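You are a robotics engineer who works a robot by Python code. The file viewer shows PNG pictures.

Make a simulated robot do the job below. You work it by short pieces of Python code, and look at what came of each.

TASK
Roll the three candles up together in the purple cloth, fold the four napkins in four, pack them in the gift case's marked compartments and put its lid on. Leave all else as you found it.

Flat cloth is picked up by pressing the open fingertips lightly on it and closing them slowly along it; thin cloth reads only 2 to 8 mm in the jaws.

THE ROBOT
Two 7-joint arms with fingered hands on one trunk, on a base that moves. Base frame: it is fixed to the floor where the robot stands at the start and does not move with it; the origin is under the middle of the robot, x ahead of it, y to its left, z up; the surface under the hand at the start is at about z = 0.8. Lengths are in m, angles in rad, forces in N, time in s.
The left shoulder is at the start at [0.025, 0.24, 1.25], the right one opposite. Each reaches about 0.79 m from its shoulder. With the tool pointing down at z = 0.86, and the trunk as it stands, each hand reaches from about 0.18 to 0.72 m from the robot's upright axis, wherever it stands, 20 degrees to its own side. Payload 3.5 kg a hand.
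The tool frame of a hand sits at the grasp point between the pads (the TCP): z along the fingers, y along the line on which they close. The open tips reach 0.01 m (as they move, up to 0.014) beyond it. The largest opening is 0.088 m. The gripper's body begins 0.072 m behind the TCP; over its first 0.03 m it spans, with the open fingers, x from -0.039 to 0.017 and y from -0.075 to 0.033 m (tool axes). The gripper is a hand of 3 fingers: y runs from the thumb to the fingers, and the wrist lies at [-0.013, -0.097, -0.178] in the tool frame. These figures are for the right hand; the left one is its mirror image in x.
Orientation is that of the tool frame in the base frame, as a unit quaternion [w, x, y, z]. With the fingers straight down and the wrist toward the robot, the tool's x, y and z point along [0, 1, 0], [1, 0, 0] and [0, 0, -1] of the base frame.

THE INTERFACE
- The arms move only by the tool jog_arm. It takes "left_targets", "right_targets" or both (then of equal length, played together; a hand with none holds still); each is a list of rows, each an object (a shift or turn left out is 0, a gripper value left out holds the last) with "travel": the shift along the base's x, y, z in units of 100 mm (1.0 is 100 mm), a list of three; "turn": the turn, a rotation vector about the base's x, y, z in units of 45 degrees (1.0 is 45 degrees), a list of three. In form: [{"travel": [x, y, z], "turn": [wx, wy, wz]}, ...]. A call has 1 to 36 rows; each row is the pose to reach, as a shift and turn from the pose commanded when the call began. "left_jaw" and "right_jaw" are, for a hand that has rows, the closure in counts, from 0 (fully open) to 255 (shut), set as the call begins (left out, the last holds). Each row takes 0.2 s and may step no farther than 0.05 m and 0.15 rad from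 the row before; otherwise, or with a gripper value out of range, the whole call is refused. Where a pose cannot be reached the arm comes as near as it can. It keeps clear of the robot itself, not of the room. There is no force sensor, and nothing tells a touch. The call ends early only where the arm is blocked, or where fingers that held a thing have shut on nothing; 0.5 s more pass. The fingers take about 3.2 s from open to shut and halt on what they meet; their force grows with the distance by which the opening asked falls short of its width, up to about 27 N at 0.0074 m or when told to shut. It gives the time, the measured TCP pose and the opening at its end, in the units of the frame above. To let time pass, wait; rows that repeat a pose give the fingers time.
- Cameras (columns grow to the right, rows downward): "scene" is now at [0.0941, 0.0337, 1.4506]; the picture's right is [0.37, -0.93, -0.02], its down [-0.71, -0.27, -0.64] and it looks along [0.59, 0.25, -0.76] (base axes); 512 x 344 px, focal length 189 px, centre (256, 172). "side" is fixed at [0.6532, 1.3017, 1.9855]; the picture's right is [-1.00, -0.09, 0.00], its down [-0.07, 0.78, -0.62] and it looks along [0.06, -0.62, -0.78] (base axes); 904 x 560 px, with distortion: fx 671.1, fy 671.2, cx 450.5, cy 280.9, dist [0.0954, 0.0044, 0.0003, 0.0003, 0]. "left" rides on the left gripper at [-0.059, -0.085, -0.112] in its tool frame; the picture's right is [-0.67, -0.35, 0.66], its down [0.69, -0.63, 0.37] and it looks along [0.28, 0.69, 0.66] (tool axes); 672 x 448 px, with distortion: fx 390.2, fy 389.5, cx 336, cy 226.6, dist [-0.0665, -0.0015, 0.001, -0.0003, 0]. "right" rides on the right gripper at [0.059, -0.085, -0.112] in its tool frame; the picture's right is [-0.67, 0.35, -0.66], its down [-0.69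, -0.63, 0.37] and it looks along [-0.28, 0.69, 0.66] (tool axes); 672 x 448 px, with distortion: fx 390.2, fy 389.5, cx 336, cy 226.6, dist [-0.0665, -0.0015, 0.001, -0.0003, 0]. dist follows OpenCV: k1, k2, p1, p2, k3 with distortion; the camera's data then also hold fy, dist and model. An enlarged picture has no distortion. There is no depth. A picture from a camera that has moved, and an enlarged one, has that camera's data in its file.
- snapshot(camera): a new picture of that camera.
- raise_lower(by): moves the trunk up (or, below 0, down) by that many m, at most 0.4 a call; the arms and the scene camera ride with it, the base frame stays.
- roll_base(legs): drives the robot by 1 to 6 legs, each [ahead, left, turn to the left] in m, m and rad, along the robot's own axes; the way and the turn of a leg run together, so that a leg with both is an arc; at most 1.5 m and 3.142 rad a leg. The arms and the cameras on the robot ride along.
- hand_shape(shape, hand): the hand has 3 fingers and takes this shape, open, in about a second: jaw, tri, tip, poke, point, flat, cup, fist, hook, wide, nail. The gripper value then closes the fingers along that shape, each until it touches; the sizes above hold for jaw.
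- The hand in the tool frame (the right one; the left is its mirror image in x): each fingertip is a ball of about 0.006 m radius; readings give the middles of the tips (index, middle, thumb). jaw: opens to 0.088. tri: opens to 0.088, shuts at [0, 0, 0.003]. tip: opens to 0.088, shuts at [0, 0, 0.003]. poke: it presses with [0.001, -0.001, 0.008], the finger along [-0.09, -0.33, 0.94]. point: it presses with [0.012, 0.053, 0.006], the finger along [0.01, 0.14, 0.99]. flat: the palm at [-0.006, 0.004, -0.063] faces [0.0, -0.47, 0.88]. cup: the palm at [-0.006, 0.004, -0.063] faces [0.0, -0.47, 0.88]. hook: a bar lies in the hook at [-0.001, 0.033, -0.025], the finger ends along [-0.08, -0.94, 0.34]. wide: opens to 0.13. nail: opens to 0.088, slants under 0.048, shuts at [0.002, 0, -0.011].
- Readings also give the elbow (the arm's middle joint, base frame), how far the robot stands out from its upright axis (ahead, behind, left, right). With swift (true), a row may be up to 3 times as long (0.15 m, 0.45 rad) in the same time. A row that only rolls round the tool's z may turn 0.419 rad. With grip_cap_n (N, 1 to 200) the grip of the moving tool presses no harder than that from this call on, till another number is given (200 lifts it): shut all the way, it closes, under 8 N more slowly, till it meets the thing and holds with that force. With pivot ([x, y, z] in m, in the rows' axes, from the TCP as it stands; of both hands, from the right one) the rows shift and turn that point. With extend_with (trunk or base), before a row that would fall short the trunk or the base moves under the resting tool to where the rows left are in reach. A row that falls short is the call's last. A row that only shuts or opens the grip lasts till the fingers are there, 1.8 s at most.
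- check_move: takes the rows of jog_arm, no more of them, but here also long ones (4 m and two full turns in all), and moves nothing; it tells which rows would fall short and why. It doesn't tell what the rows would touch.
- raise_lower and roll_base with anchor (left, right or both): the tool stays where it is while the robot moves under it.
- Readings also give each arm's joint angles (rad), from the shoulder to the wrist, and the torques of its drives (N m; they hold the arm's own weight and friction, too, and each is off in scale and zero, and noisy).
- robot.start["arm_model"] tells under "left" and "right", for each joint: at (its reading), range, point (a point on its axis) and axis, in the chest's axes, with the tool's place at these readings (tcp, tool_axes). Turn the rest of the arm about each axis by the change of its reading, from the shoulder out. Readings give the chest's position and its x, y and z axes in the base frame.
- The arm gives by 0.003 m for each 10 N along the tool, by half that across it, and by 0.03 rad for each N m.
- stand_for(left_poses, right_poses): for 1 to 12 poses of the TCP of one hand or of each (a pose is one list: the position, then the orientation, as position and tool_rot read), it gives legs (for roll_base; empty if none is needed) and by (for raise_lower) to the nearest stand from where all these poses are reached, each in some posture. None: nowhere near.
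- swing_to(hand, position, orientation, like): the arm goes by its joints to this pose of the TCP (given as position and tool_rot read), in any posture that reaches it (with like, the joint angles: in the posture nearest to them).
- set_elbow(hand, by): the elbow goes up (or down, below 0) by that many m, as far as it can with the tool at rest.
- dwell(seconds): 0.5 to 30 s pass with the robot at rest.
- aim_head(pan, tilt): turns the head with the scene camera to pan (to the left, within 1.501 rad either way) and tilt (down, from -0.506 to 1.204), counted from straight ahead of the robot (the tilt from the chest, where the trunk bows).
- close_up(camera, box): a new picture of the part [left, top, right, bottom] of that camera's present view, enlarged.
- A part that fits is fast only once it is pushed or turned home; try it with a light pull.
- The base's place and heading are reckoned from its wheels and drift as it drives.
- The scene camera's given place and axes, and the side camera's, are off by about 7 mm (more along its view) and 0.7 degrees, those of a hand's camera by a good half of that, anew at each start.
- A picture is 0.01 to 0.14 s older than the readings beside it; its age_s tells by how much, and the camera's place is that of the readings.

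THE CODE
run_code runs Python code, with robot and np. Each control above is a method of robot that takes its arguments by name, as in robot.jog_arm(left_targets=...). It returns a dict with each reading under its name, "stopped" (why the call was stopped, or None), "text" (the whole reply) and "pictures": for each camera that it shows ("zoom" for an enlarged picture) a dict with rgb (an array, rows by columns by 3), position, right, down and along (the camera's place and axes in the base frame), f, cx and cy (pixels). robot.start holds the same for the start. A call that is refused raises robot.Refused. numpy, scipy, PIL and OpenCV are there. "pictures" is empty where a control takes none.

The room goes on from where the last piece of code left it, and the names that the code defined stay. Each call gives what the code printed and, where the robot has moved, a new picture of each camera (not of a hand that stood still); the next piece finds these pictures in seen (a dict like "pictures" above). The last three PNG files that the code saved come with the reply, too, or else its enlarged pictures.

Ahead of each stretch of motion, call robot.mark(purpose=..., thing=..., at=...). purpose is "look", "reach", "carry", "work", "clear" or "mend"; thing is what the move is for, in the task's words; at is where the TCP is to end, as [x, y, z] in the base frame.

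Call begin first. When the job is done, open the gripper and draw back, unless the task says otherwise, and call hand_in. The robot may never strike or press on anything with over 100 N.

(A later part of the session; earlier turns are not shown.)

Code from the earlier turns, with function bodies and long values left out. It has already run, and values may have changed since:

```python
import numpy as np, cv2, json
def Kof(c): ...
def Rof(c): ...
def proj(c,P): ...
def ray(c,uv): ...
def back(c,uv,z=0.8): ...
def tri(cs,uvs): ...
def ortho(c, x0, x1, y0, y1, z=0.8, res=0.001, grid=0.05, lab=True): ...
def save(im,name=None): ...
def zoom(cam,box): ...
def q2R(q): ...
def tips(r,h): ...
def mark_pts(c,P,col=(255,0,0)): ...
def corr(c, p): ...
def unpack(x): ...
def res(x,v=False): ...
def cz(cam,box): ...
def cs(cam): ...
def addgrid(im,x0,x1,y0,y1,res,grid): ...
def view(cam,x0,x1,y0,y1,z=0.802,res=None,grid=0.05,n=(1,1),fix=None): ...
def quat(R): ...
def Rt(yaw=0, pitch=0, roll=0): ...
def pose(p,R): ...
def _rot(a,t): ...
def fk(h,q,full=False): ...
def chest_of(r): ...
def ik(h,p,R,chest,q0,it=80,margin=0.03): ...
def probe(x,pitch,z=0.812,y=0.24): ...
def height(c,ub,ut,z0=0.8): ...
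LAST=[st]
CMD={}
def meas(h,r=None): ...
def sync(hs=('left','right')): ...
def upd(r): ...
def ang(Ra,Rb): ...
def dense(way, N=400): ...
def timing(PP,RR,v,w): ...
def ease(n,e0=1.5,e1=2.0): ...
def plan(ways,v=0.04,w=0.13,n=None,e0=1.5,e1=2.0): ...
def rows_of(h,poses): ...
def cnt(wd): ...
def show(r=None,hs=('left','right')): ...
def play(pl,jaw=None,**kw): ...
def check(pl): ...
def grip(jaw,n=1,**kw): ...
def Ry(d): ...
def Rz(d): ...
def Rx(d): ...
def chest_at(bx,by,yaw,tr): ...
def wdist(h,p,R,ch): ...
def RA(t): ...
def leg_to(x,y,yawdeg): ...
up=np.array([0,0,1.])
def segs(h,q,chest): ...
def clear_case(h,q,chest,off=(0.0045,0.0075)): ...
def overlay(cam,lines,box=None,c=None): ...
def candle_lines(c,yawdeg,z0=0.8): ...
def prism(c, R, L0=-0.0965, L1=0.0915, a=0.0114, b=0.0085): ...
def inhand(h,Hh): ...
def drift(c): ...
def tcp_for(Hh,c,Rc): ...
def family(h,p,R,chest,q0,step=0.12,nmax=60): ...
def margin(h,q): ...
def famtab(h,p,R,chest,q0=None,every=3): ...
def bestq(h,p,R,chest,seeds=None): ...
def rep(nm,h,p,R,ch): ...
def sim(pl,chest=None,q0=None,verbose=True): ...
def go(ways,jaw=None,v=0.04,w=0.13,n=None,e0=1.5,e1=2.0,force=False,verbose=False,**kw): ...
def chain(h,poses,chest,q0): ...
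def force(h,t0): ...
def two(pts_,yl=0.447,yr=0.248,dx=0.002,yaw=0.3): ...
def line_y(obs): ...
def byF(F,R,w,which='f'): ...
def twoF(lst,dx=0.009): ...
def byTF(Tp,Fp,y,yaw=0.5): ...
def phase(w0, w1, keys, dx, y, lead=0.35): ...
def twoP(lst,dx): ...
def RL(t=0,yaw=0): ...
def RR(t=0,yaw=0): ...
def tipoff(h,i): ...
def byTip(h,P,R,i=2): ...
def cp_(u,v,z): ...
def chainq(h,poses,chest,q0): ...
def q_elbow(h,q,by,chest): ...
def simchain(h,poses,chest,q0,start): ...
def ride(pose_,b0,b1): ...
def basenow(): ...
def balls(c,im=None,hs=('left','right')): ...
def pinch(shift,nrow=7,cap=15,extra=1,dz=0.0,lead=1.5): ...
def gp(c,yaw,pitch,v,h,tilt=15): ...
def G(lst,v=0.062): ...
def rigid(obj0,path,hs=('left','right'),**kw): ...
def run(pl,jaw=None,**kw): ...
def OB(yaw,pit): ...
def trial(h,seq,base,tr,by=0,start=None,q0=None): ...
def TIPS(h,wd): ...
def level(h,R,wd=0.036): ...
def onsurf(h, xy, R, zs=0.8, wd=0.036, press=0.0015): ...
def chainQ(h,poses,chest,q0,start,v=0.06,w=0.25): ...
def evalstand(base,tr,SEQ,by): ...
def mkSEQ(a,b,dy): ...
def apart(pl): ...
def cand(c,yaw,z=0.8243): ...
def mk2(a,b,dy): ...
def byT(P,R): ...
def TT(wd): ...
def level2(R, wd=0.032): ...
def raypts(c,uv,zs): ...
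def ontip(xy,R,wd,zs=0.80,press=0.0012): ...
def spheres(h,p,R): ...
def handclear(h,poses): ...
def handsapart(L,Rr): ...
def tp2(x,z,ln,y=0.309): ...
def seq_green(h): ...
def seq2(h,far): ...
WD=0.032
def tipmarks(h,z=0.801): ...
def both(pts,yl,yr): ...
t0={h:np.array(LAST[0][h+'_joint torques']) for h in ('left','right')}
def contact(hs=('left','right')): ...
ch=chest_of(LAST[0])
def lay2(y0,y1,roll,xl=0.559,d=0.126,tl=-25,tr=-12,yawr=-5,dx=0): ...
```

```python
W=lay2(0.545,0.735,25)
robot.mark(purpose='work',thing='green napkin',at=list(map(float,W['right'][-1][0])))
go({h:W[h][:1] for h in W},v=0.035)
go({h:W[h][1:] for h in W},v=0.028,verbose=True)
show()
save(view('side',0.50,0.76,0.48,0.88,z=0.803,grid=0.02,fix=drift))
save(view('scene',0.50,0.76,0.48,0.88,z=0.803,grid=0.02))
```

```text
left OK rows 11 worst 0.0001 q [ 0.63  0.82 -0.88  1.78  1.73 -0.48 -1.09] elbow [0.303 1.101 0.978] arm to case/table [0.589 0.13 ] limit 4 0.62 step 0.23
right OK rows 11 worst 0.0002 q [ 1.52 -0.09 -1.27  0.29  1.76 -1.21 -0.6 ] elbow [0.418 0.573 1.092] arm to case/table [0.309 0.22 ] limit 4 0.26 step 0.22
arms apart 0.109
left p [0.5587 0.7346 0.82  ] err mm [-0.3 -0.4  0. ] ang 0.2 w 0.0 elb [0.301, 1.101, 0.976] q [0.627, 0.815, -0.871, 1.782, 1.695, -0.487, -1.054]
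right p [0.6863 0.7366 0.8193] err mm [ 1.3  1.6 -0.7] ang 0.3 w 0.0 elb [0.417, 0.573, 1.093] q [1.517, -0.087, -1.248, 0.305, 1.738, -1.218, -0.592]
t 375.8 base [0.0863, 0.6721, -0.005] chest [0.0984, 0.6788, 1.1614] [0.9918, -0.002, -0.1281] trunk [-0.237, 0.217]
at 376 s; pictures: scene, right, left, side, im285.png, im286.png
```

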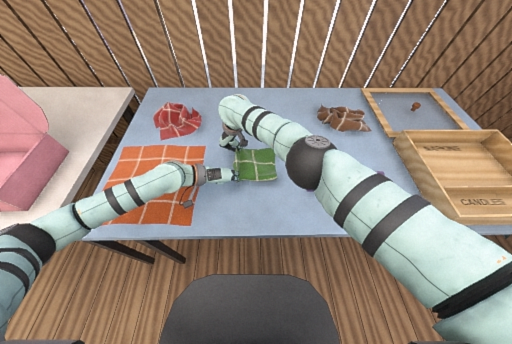

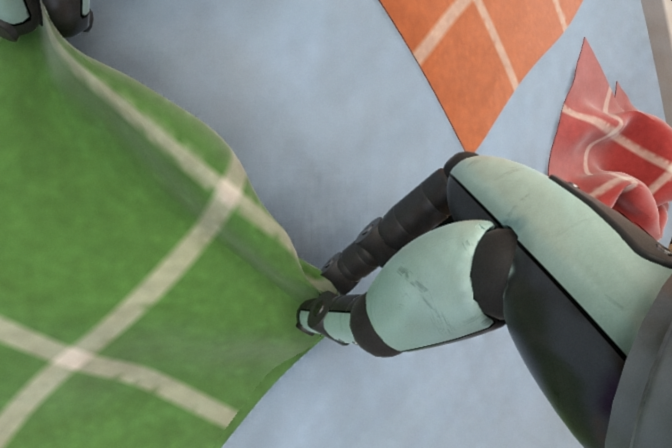

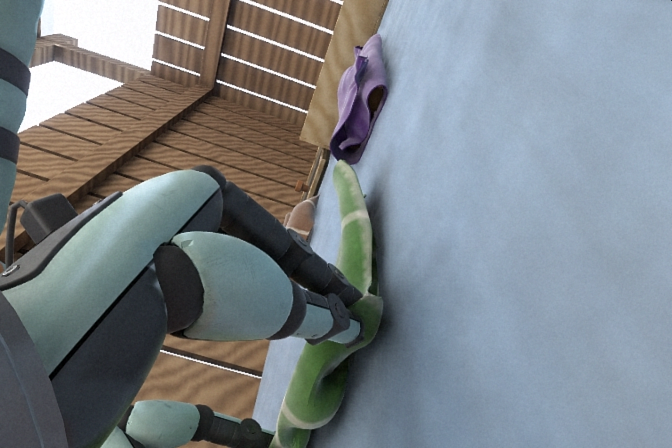

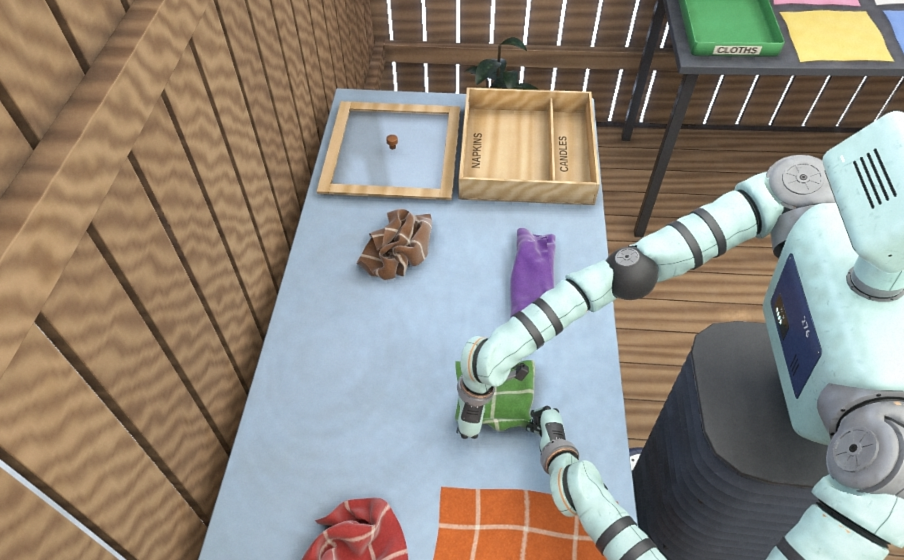

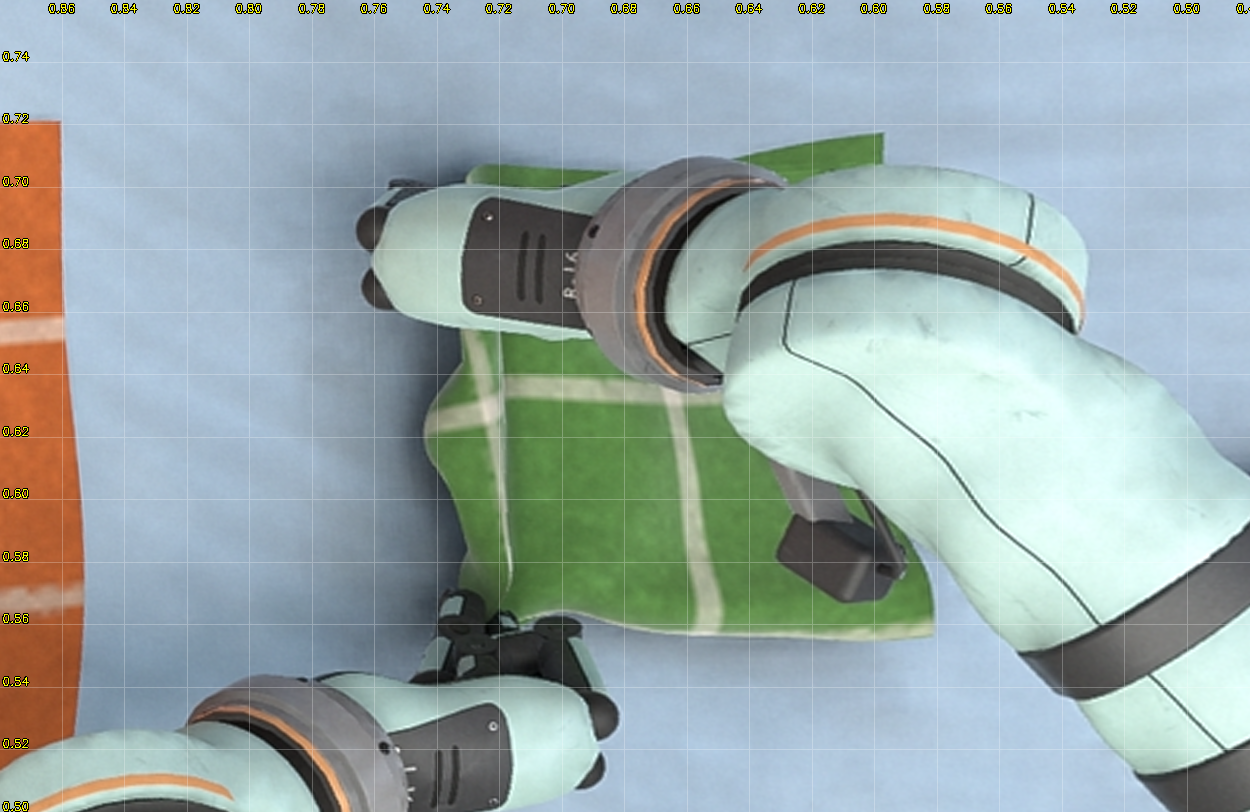

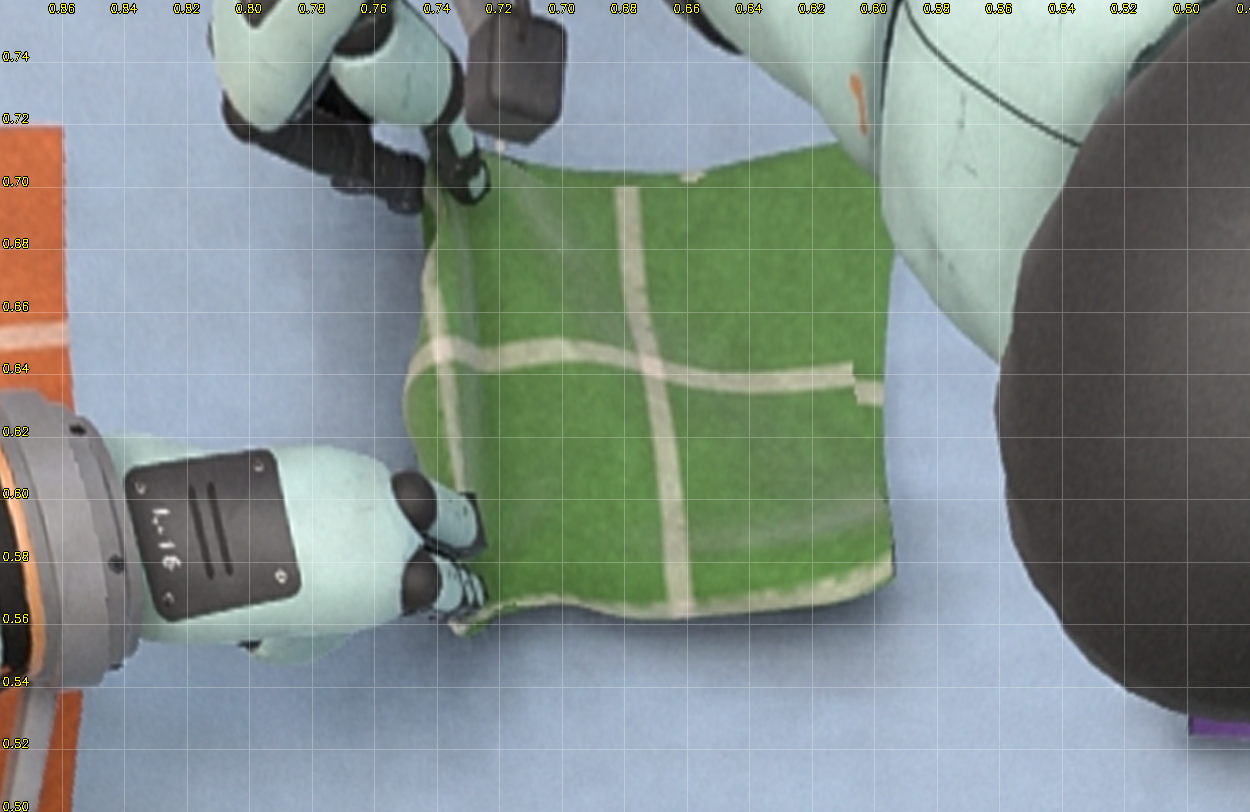

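```python
robot.mark(purpose='clear',thing='green napkin',at=[0.58,0.813,0.92])
grip({'left':0.022,'right':0.022},n=2)
pl_,Rl_=CMD['left']; pr_,Rr_=CMD['right']
W={'left':[(pl_+[0,0.012,0.022],Rl_),(pl_+[0,0.035,0.065],RL(-20,15)),((0.565,0.813,0.915),Rt(0,5))],
   'right':[(pr_+[0,0.008,0.022],Rr_),(pr_+[-0.01,-0.02,0.075],RR(-12,-15)),((0.575,0.531,0.915),Rt(0,5))]}
pl=plan(W); print(handsapart(pl['left'],pl['right']).min())
run(pl,jaw={'left':WD,'right':WD})
show()
save(cz('side',[430,330,570,460])['rgb'])
save(view('side',0.50,0.76,0.52,0.80,z=0.806,grid=0.02,fix=drift))
```

```text
0.052
left OK rows 17 worst 0.0002 q [ 0.82  0.78 -0.76  2.18  1.08 -1.99  1.8 ] elbow [0.35  1.083 1.006] arm to case/table [0.734 0.141] limit 4 0.32 step 0.36
right OK rows 17 worst 0.0002 q [ 1.15  1.01 -1.16  2.16  1.09 -1.68  1.95] elbow [0.378 0.245 1.103] arm to case/table [0.266 0.231] limit 4 0.28 step 0.33
arms apart 0.109
left p [0.5647 0.8124 0.9148] err mm [-0.3 -0.6 -0.2] ang 0.2 w 0.0302 elb [0.347, 1.081, 1.002] q [0.806, 0.77, -0.747, 2.185, 1.075, -2.004, 1.798]
right p [0.5747 0.5302 0.915 ] err mm [-0.3 -0.8  0. ] ang 0.1 w 0.0302 elb [0.379, 0.244, 1.12] q [1.211, 1.035, -1.23, 2.169, 1.094, -1.644, 1.99]
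t 381.9 base [0.0863, 0.6721, -0.005] chest [0.0981, 0.677, 1.1615] [0.9918, -0.0019, -0.1277] trunk [-0.237, 0.217]
at 382 s; pictures: scene, right, left, side, im287.png, im288.png
```

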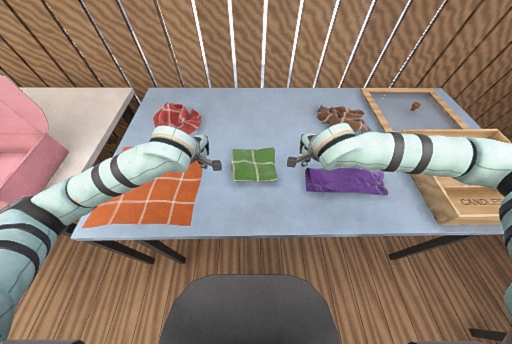

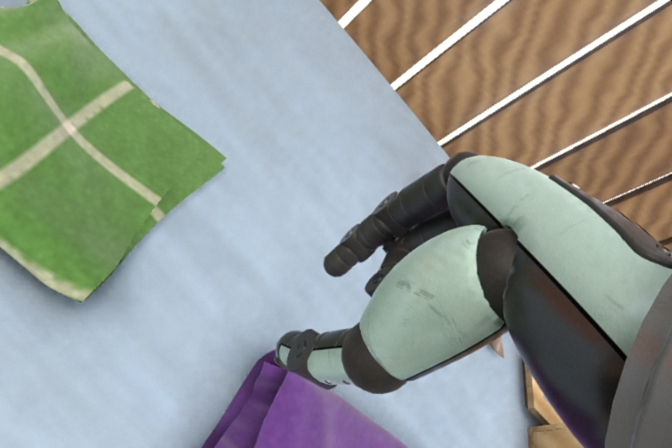

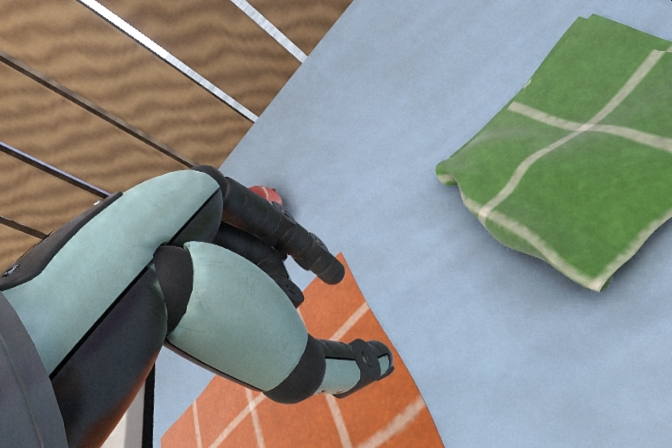

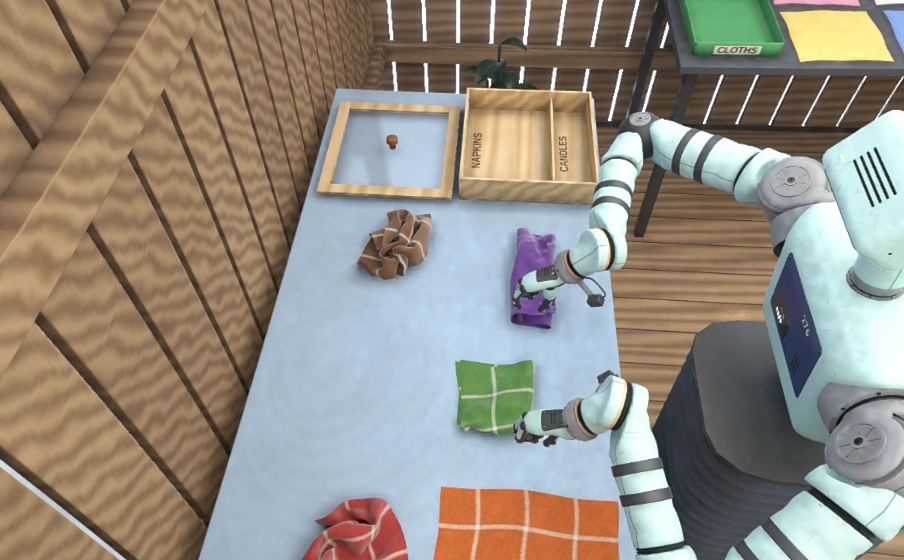

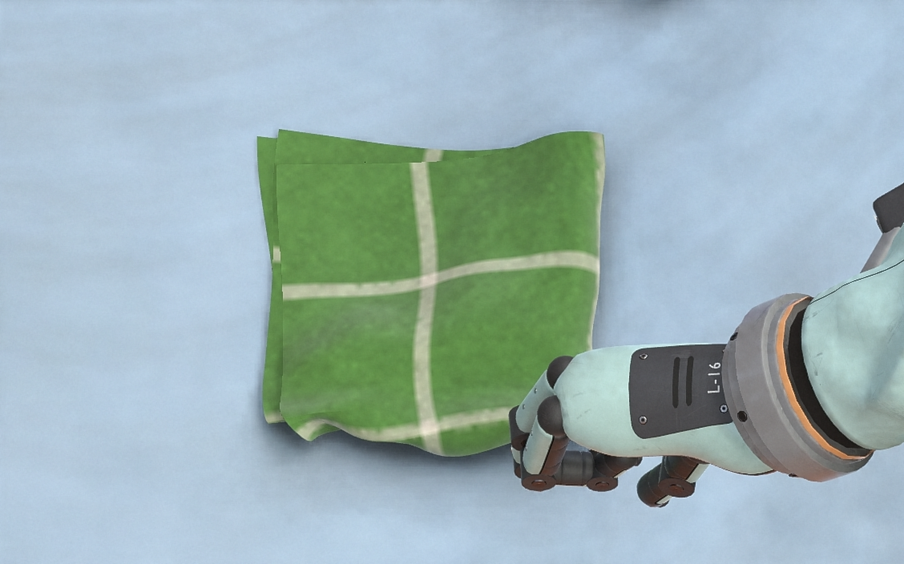

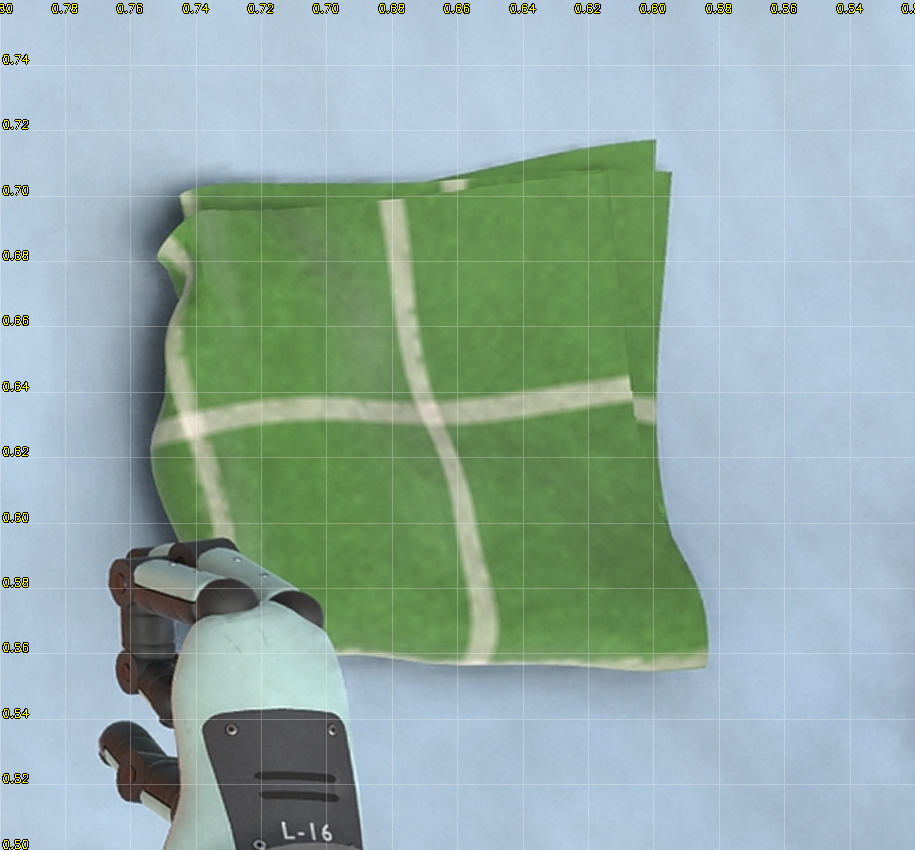

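```python
c=cs('scene'); print(c['position'])
save(cz('scene',[0,70,230,250])['rgb'])
save(view('scene',0.30,1.15,0.82,1.9,z=0.80,grid=0.1))
```

```text
[0.2257 0.6716 1.3503]
at 382 s; pictures: im289.png, im290.png
```

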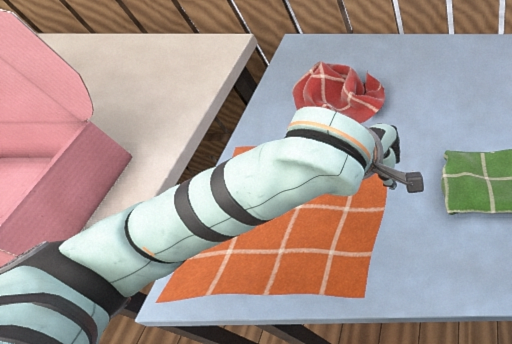

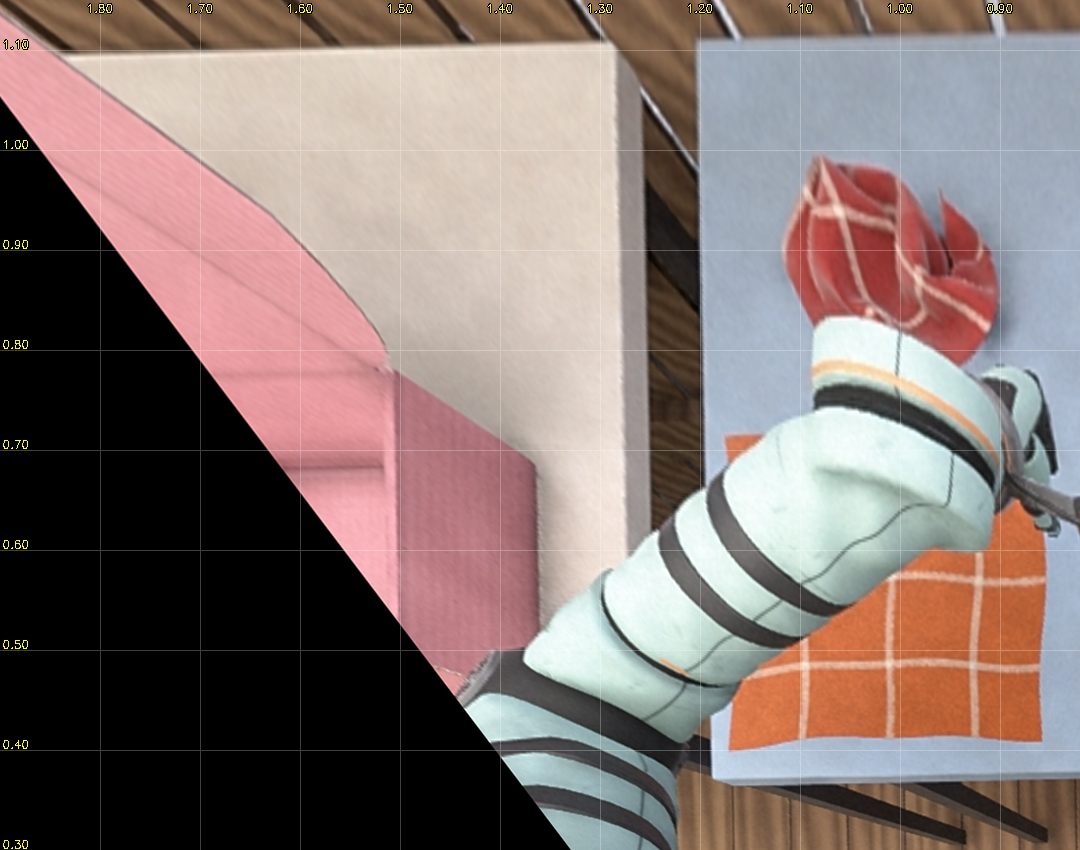

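```python
def clear_case(h,q,chest,off=(0.0045,0.0075)):
    P=segs(h,q,chest); pts_=np.r_[np.linspace(P[1],P[3],12),np.linspace(P[3],P[5],12)]
    def db(lo,hi): return np.linalg.norm(np.maximum(0,np.maximum(np.array(lo)-pts_,pts_-np.array(hi))),axis=1).min()
    d=min(db([0.41+off[0],-0.255+off[1],0.8],[0.753+off[0],0.111+off[1],0.868]),db([0.41,1.35,0.8],[0.70,1.75,0.905]),db([0.64,1.34,0.8],[0.78,1.75,1.2]))
    d2=db([0.365+off[0],-0.3,0.76],[1.2,2.0,0.80])
    return round(float(d),3),round(float(d2),3)
def seq_or(h,yc=0.97):
    s=1 if h=='left' else -1; y=1.015+s*0.141; y2=yc+s*0.139; R=Rt(0)
    A=[(np.array([0.574,y,0.86]),R),(np.array([0.574,y,0.81]),R)]
    B=[(np.array([0.574,y,0.89]),R),(np.array([0.60,y,0.968]),Rt(0,5)),(np.array([0.70,y2,0.968]),Rt(0,5))]
    C=[(np.array([0.665,y2,0.938]),Rt(0,10)),(np.array([0.60,y2,0.875]),Rt(0,18)),(np.array([0.505,y2,0.818]),Rt(0,28))]
    x,R2=(0.515,RL(-25)) if h=='left' else (0.635,RR(-12,-20))
    D=[(np.array([x,yc,0.87]),R2),(np.array([x,yc,0.81]),R2)]; E=[(np.array([x,yc,0.968]),R2)]
    return [A,B,C,D,E]
for bx in (0.03,0.05,0.07,0.09):
  for by_ in (0.95,0.98):
    for e in (0,-0.07):
        sc,o=evalstand((bx,by_,0),-0.09,{h:seq_or(h) for h in ('left','right')},{'left':0,'right':e})
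        print(bx,by_,e,round(sc,2),o)
```

```text
0.03 0.95 0 0.16 {'left': ['0.37(q4,0.12)', '0.49(q4,0.13)', '0.42(q4,0.13)', '0.24(q4,0.14)', '0.24(q4,0.19)'], 'right': ['0.42(q4,0.19)', '0.68(q4,0.20)', '0.45(q4,0.13)', '0.16(q4,0.14)', '0.22(q3,0.20)']}
0.03 0.95 -0.07 0.24 {'left': ['0.37(q4,0.12)', '0.49(q4,0.13)', '0.42(q4,0.13)', '0.24(q4,0.14)', '0.24(q4,0.19)'], 'right': ['0.43(q4,0.19)', '0.72(q4,0.20)', '0.45(q4,0.13)', '0.28(q4,0.14)', '0.29(q2,0.20)']}
0.03 0.98 0 0.03 {'left': ['0.38(q4,0.11)', '0.43(q4,0.12)', '0.45(q4,0.12)', '0.25(q4,0.14)', '0.26(q4,0.19)'], 'right': ['0.45(q4,0.19)', '0.66(q4,0.20)', '0.42(q4,0.13)', '0.03(q3,0.14)', '0.03(q3,0.20)']}
0.03 0.98 -0.07 0.25 {'left': ['0.38(q4,0.11)', '0.43(q4,0.12)', '0.45(q4,0.12)', '0.25(q4,0.14)', '0.26(q4,0.19)'], 'right': ['0.46(q4,0.19)', '0.67(q4,0.20)', '0.42(q4,0.13)', '0.28(q4,0.14)', '0.29(q5,0.20)']}
0.05 0.95 0 0.03 {'left': ['0.36(q4,0.11)', '0.45(q4,0.12)', '0.36(q4,0.13)', '0.27(q4,0.14)', '0.28(q4,0.19)'], 'right': ['0.41(q4,0.19)', '0.62(q4,0.20)', '0.39(q4,0.13)', '0.03(q3,0.14)', '0.03(q3,0.20)']}
0.05 0.95 -0.07 0.26 {'left': ['0.36(q4,0.11)', '0.45(q4,0.12)', '0.36(q4,0.13)', '0.27(q4,0.14)', '0.28(q4,0.19)'], 'right': ['0.42(q4,0.19)', '0.63(q4,0.20)', '0.40(q4,0.13)', '0.26(q4,0.14)', '0.27(q2,0.20)']}
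0.05 0.98 0 0.03 {'left': ['0.35(q4,0.10)', '0.39(q4,0.11)', '0.39(q4,0.12)', '0.29(q4,0.13)', '0.29(q4,0.19)'], 'right': ['0.44(q4,0.19)', '0.58(q4,0.20)', '0.36(q4,0.13)', '0.03(q3,0.14)', '0.03(q3,0.20)']}
0.05 0.98 -0.07 0.26 {'left': ['0.35(q4,0.10)', '0.39(q4,0.11)', '0.39(q4,0.12)', '0.29(q4,0.13)', '0.29(q4,0.19)'], 'right': ['0.44(q4,0.19)', '0.59(q4,0.20)', '0.37(q4,0.13)', '0.26(q4,0.14)', '0.27(q3,0.20)']}
0.07 0.95 0 0.03 {'left': ['0.35(q4,0.11)', '0.41(q4,0.11)', '0.31(q4,0.12)', '0.27(q4,0.13)', '0.32(q4,0.19)'], 'right': ['0.42(q4,0.19)', '0.54(q4,0.20)', '0.34(q4,0.13)', '0.03(q3,0.14)', '0.03(q3,0.20)']}
0.07 0.95 -0.07 0.26 {'left': ['0.35(q4,0.11)', '0.41(q4,0.11)', '0.31(q4,0.12)', '0.27(q4,0.13)', '0.32(q4,0.19)'], 'right': ['0.42(q4,0.19)', '0.55(q4,0.20)', '0.35(q4,0.13)', '0.26(q4,0.14)', '0.27(q3,0.20)']}
0.07 0.98 0 0.03 {'left': ['0.31(q4,0.10)', '0.35(q4,0.10)', '0.34(q4,0.11)', '0.30(q4,0.12)', '0.33(q4,0.19)'], 'right': ['0.42(q4,0.19)', '0.50(q4,0.20)', '0.31(q4,0.13)', '0.03(q3,0.14)', '0.03(q3,0.20)']}
0.07 0.98 -0.07 0.26 {'left': ['0.31(q4,0.10)', '0.35(q4,0.10)', '0.34(q4,0.11)', '0.30(q4,0.12)', '0.33(q4,0.19)'], 'right': ['0.43(q4,0.19)', '0.51(q4,0.20)', '0.31(q4,0.13)', '0.26(q4,0.14)', '0.27(q3,0.20)']}
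0.09 0.95 0 0.04 {'left': ['0.34(q4,0.10)', '0.36(q4,0.11)', '0.26(q4,0.11)', '0.21(q4,0.12)', '0.30(q4,0.19)'], 'right': ['0.39(q4,0.19)', '0.47(q4,0.20)', '0.29(q4,0.13)', '0.04(q4,0.14)', '0.04(q3,0.20)']}
0.09 0.95 -0.07 0.21 {'left': ['0.34(q4,0.10)', '0.36(q4,0.11)', '0.26(q4,0.11)', '0.21(q4,0.12)', '0.30(q4,0.19)'], 'right': ['0.40(q4,0.19)', '0.48(q4,0.20)', '0.30(q4,0.13)', '0.28(q4,0.14)', '0.29(q3,0.20)']}
0.09 0.98 0 0.03 {'left': ['0.28(q4,0.09)', '0.32(q4,0.10)', '0.29(q4,0.10)', '0.25(q4,0.10)', '0.35(q4,0.19)'], 'right': ['0.39(q4,0.19)', '0.42(q4,0.20)', '0.26(q4,0.13)', '0.05(q4,0.14)', '0.03(q3,0.20)']}
0.09 0.98 -0.07 0.25 {'left': ['0.28(q4,0.09)', '0.32(q4,0.10)', '0.29(q4,0.10)', '0.25(q4,0.10)', '0.35(q4,0.19)'], 'right': ['0.40(q4,0.19)', '0.43(q4,0.20)', '0.26(q4,0.13)', '0.27(q4,0.14)', '0.29(q4,0.20)']}
at 382 s; pictures: none, as the robot has not moved
```

```python
robot.mark(purpose='reach',thing='orange napkin',at=[0.574,1.156,0.835])
upd(robot.roll_base(legs=[leg_to(0.06,0.965,0)])); sync()
upd(robot.set_elbow(hand='right',by=-0.09)); sync()
show()
save(view('scene',0.36,0.78,0.80,1.22,z=0.801,grid=0.02))
save(view('right',0.36,0.78,0.80,1.22,z=0.801,grid=0.02))
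save(view('left',0.36,0.78,0.80,1.22,z=0.801,grid=0.02))
```

```text
left p [0.5379 1.1099 0.9151] err mm [0. 0. 0.] ang 0.0 w 0.0302 elb [0.322, 1.379, 1.002] q [0.808, 0.77, -0.747, 2.185, 1.077, -2.005, 1.798]
right p [0.5465 0.8277 0.9151] err mm [0. 0. 0.] ang 0.0 w 0.0302 elb [0.323, 0.555, 1.031] q [0.883, 0.862, -0.824, 2.155, 1.089, -1.883, 1.801]
t 385.4 base [0.0619, 0.977, -0.002] chest [0.0704, 0.9769, 1.1614] [0.9918, -0.0073, -0.1276] trunk [-0.238, 0.216]
at 385 s; pictures: scene, right, left, side, im291.png, im292.png, im293.png
```

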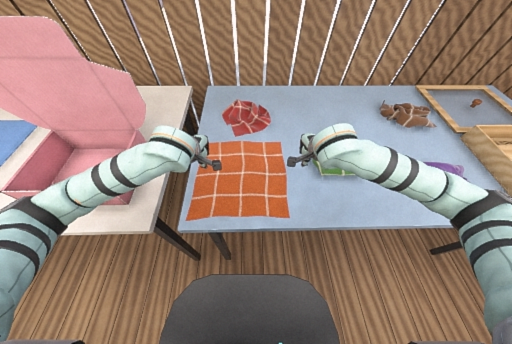

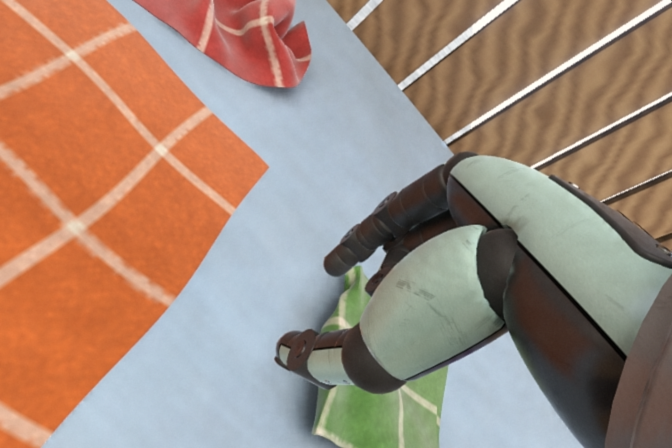

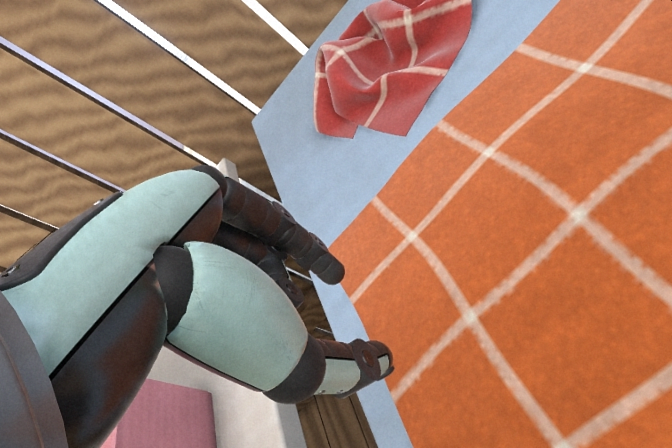

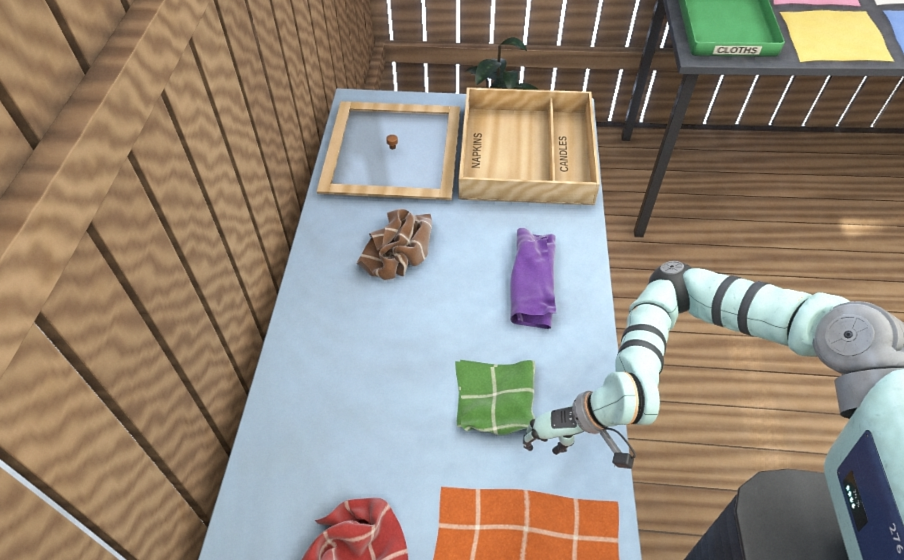

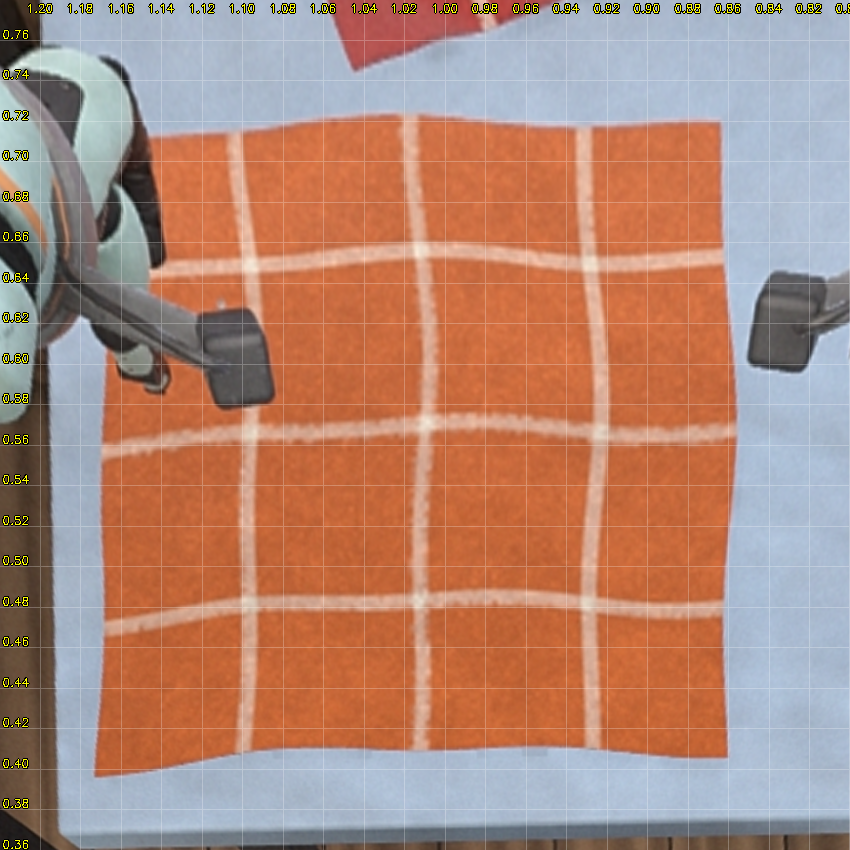

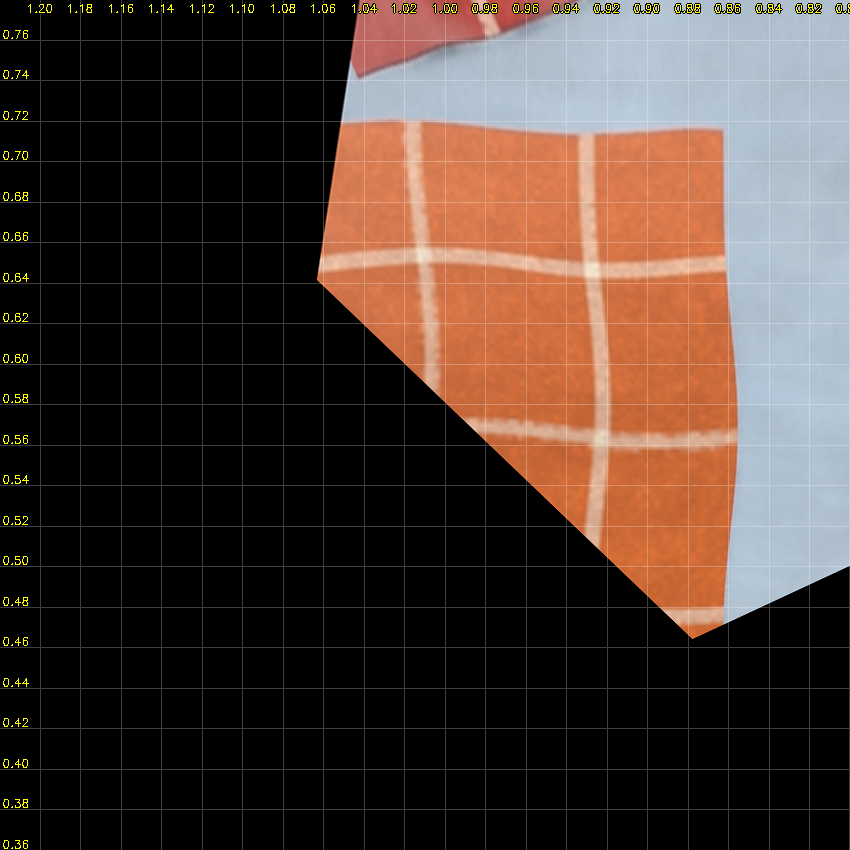

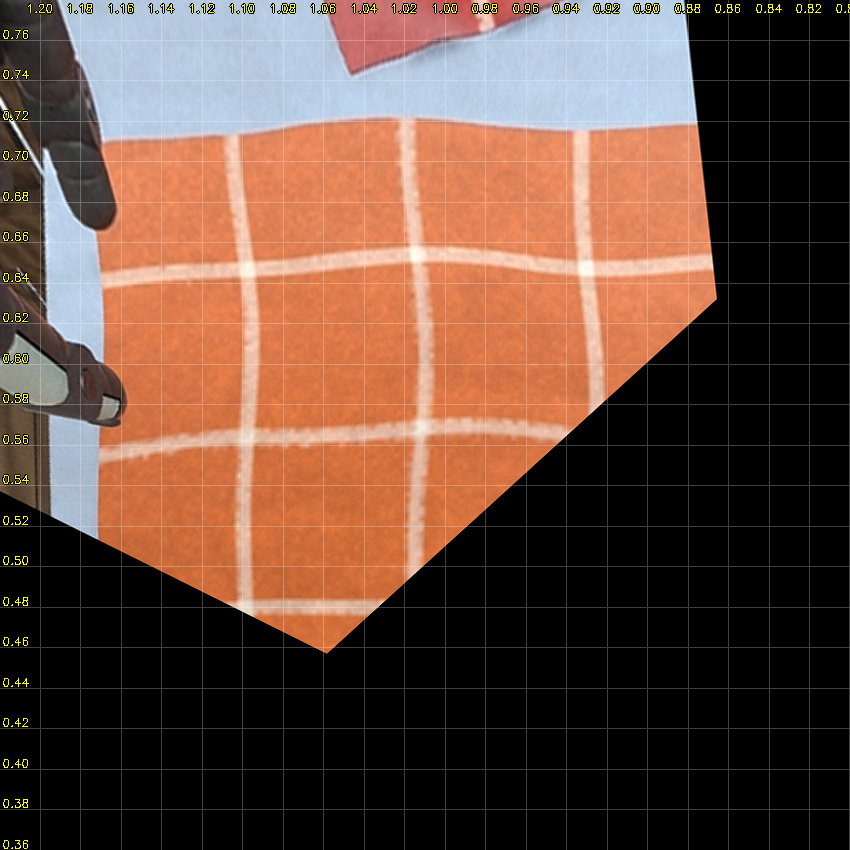

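```python
RpL=Ry(1.2)@level2(Rt(0),WD); RpR=level2(Rt(0),WD)
PL=ontip((0.551,1.154),RpL,WD,press=0.0026)[0]; PR=ontip((0.5575,0.872),RpR,WD,press=0.0014)[0]
robot.mark(purpose='reach',thing='orange napkin',at=list(map(float,PL)))
go({'left':[(PL+up*0.05,RpL),(PL+up*0.012,RpL)],'right':[(PR+up*0.05,RpR),(PR+up*0.012,RpR)]},v=0.03,verbose=True)
for h in ('left','right'): print(tips(LAST[0],h)[[0,2]].round(4)); save(overlay(h,tipmarks(h)))
```

```text
left OK rows 6 worst 0.0001 q [ 0.66  0.82 -0.78  1.96  0.88 -1.6   1.53] elbow [0.286 1.398 0.985] arm to case/table [0.111 0.191] limit 4 0.35 step 0.11
right OK rows 6 worst 0.0001 q [ 0.86  0.66 -0.98  1.87  0.87 -1.7   1.73] elbow [0.331 0.602 0.988] arm to case/table [0.473 0.19 ] limit 4 0.39 step 0.08
arms apart 0.164
[[0.5726 1.1538 0.8151]
 [0.5278 1.1553 0.8161]]
[[0.5796 0.873  0.8178]
 [0.5358 0.8714 0.8174]]
at 387 s; pictures: scene, right, left, side, im294.png, im295.png
```

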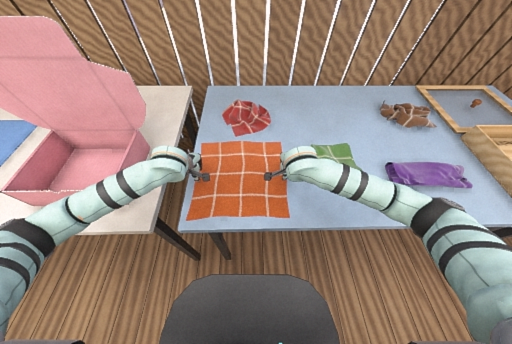

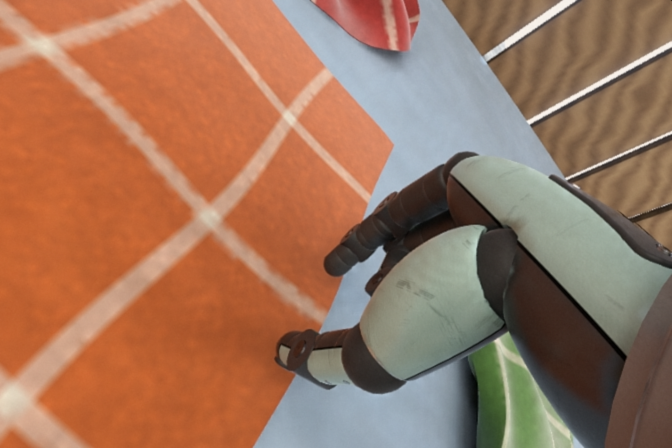

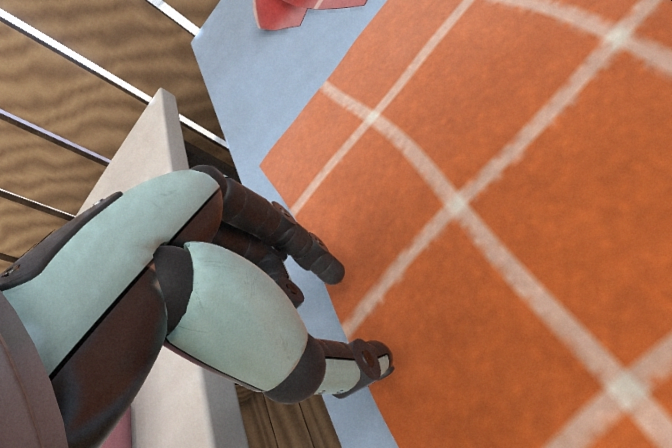

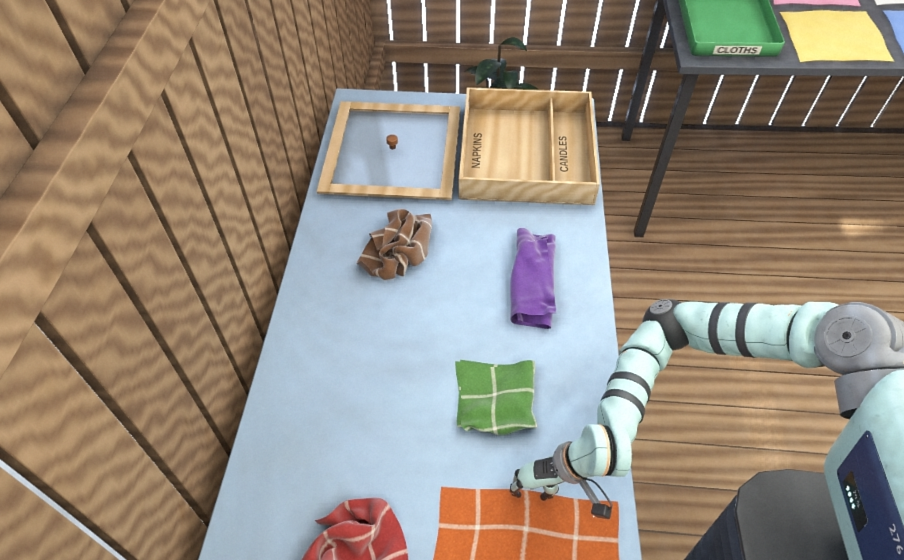

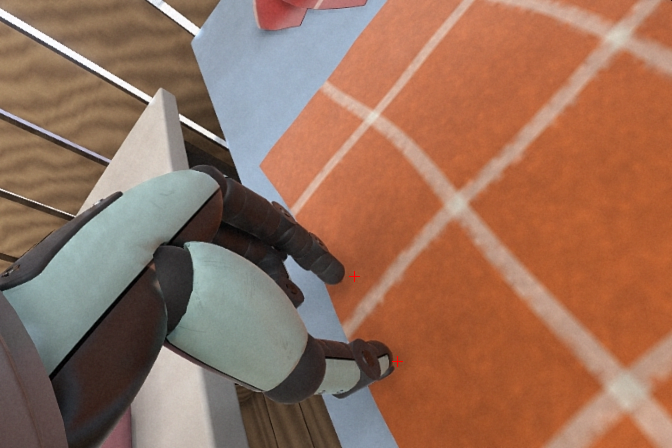

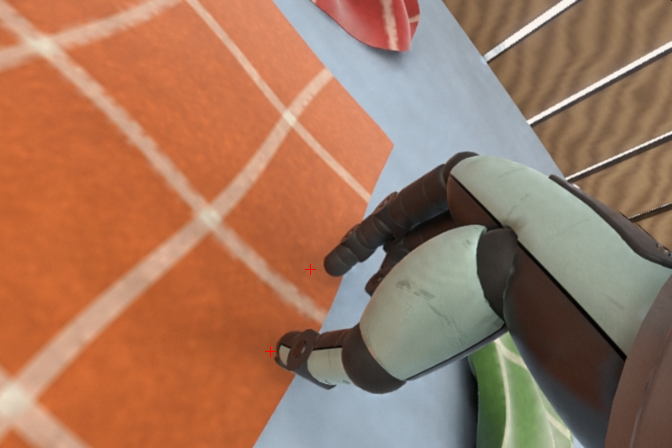

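```python
RpL=Ry(0.2)@level2(Rt(0),WD)
PL=ontip((0.5515,1.154),RpL,WD,press=0.0022)[0]
t0={h:np.array(LAST[0][h+'_joint torques']) for h in ('left','right')}
go({'left':[(PL,RpL)],'right':[(PR,RpR)]},v=0.012)
def contact(hs=('left','right')):
    ok=True
    for h in hs:
        T=tips(LAST[0],h)[[0,2]]; e=(meas(h)[0]-CMD[h][0]); f=force(h,t0[h])
        print(h,f.round(1),T.round(4).tolist(),e.round(4),LAST[0][h+'_grip_width'])
        ok&=(abs(T[0,2]-T[1,2])<0.0009 or (T[1,2]>T[0,2] and e[2]>0.002)) and e[2]>0.0012
    return ok
if contact():
    pinch({'left':np.zeros(3),'right':np.zeros(3)},nrow=6,extra=2)
    for h in t0: print(LAST[0][h+'_fingertips'])
```

```text
left [-4.   3.1  9.2] [[0.5733, 1.1534, 0.8069], [0.5285, 1.1547, 0.807]] [-0.0002  0.      0.0026] 0.031
right [-3.3 -3.3  6.9] [[0.5788, 0.8734, 0.8081], [0.5349, 0.8722, 0.8091]] [-0.0007  0.0005  0.0021] 0.031
[[-0.0026, -0.008, -0.0018], [0.0084, -0.0009, -0.0462], [0.0052, 0.0054, -0.0008]]
[[0.0022, 0.0019, 0.0033], [-0.0076, -0.0026, -0.0492], [-0.0011, -0.0087, 0.0027]]
at 392 s; pictures: scene, right, left, side
```

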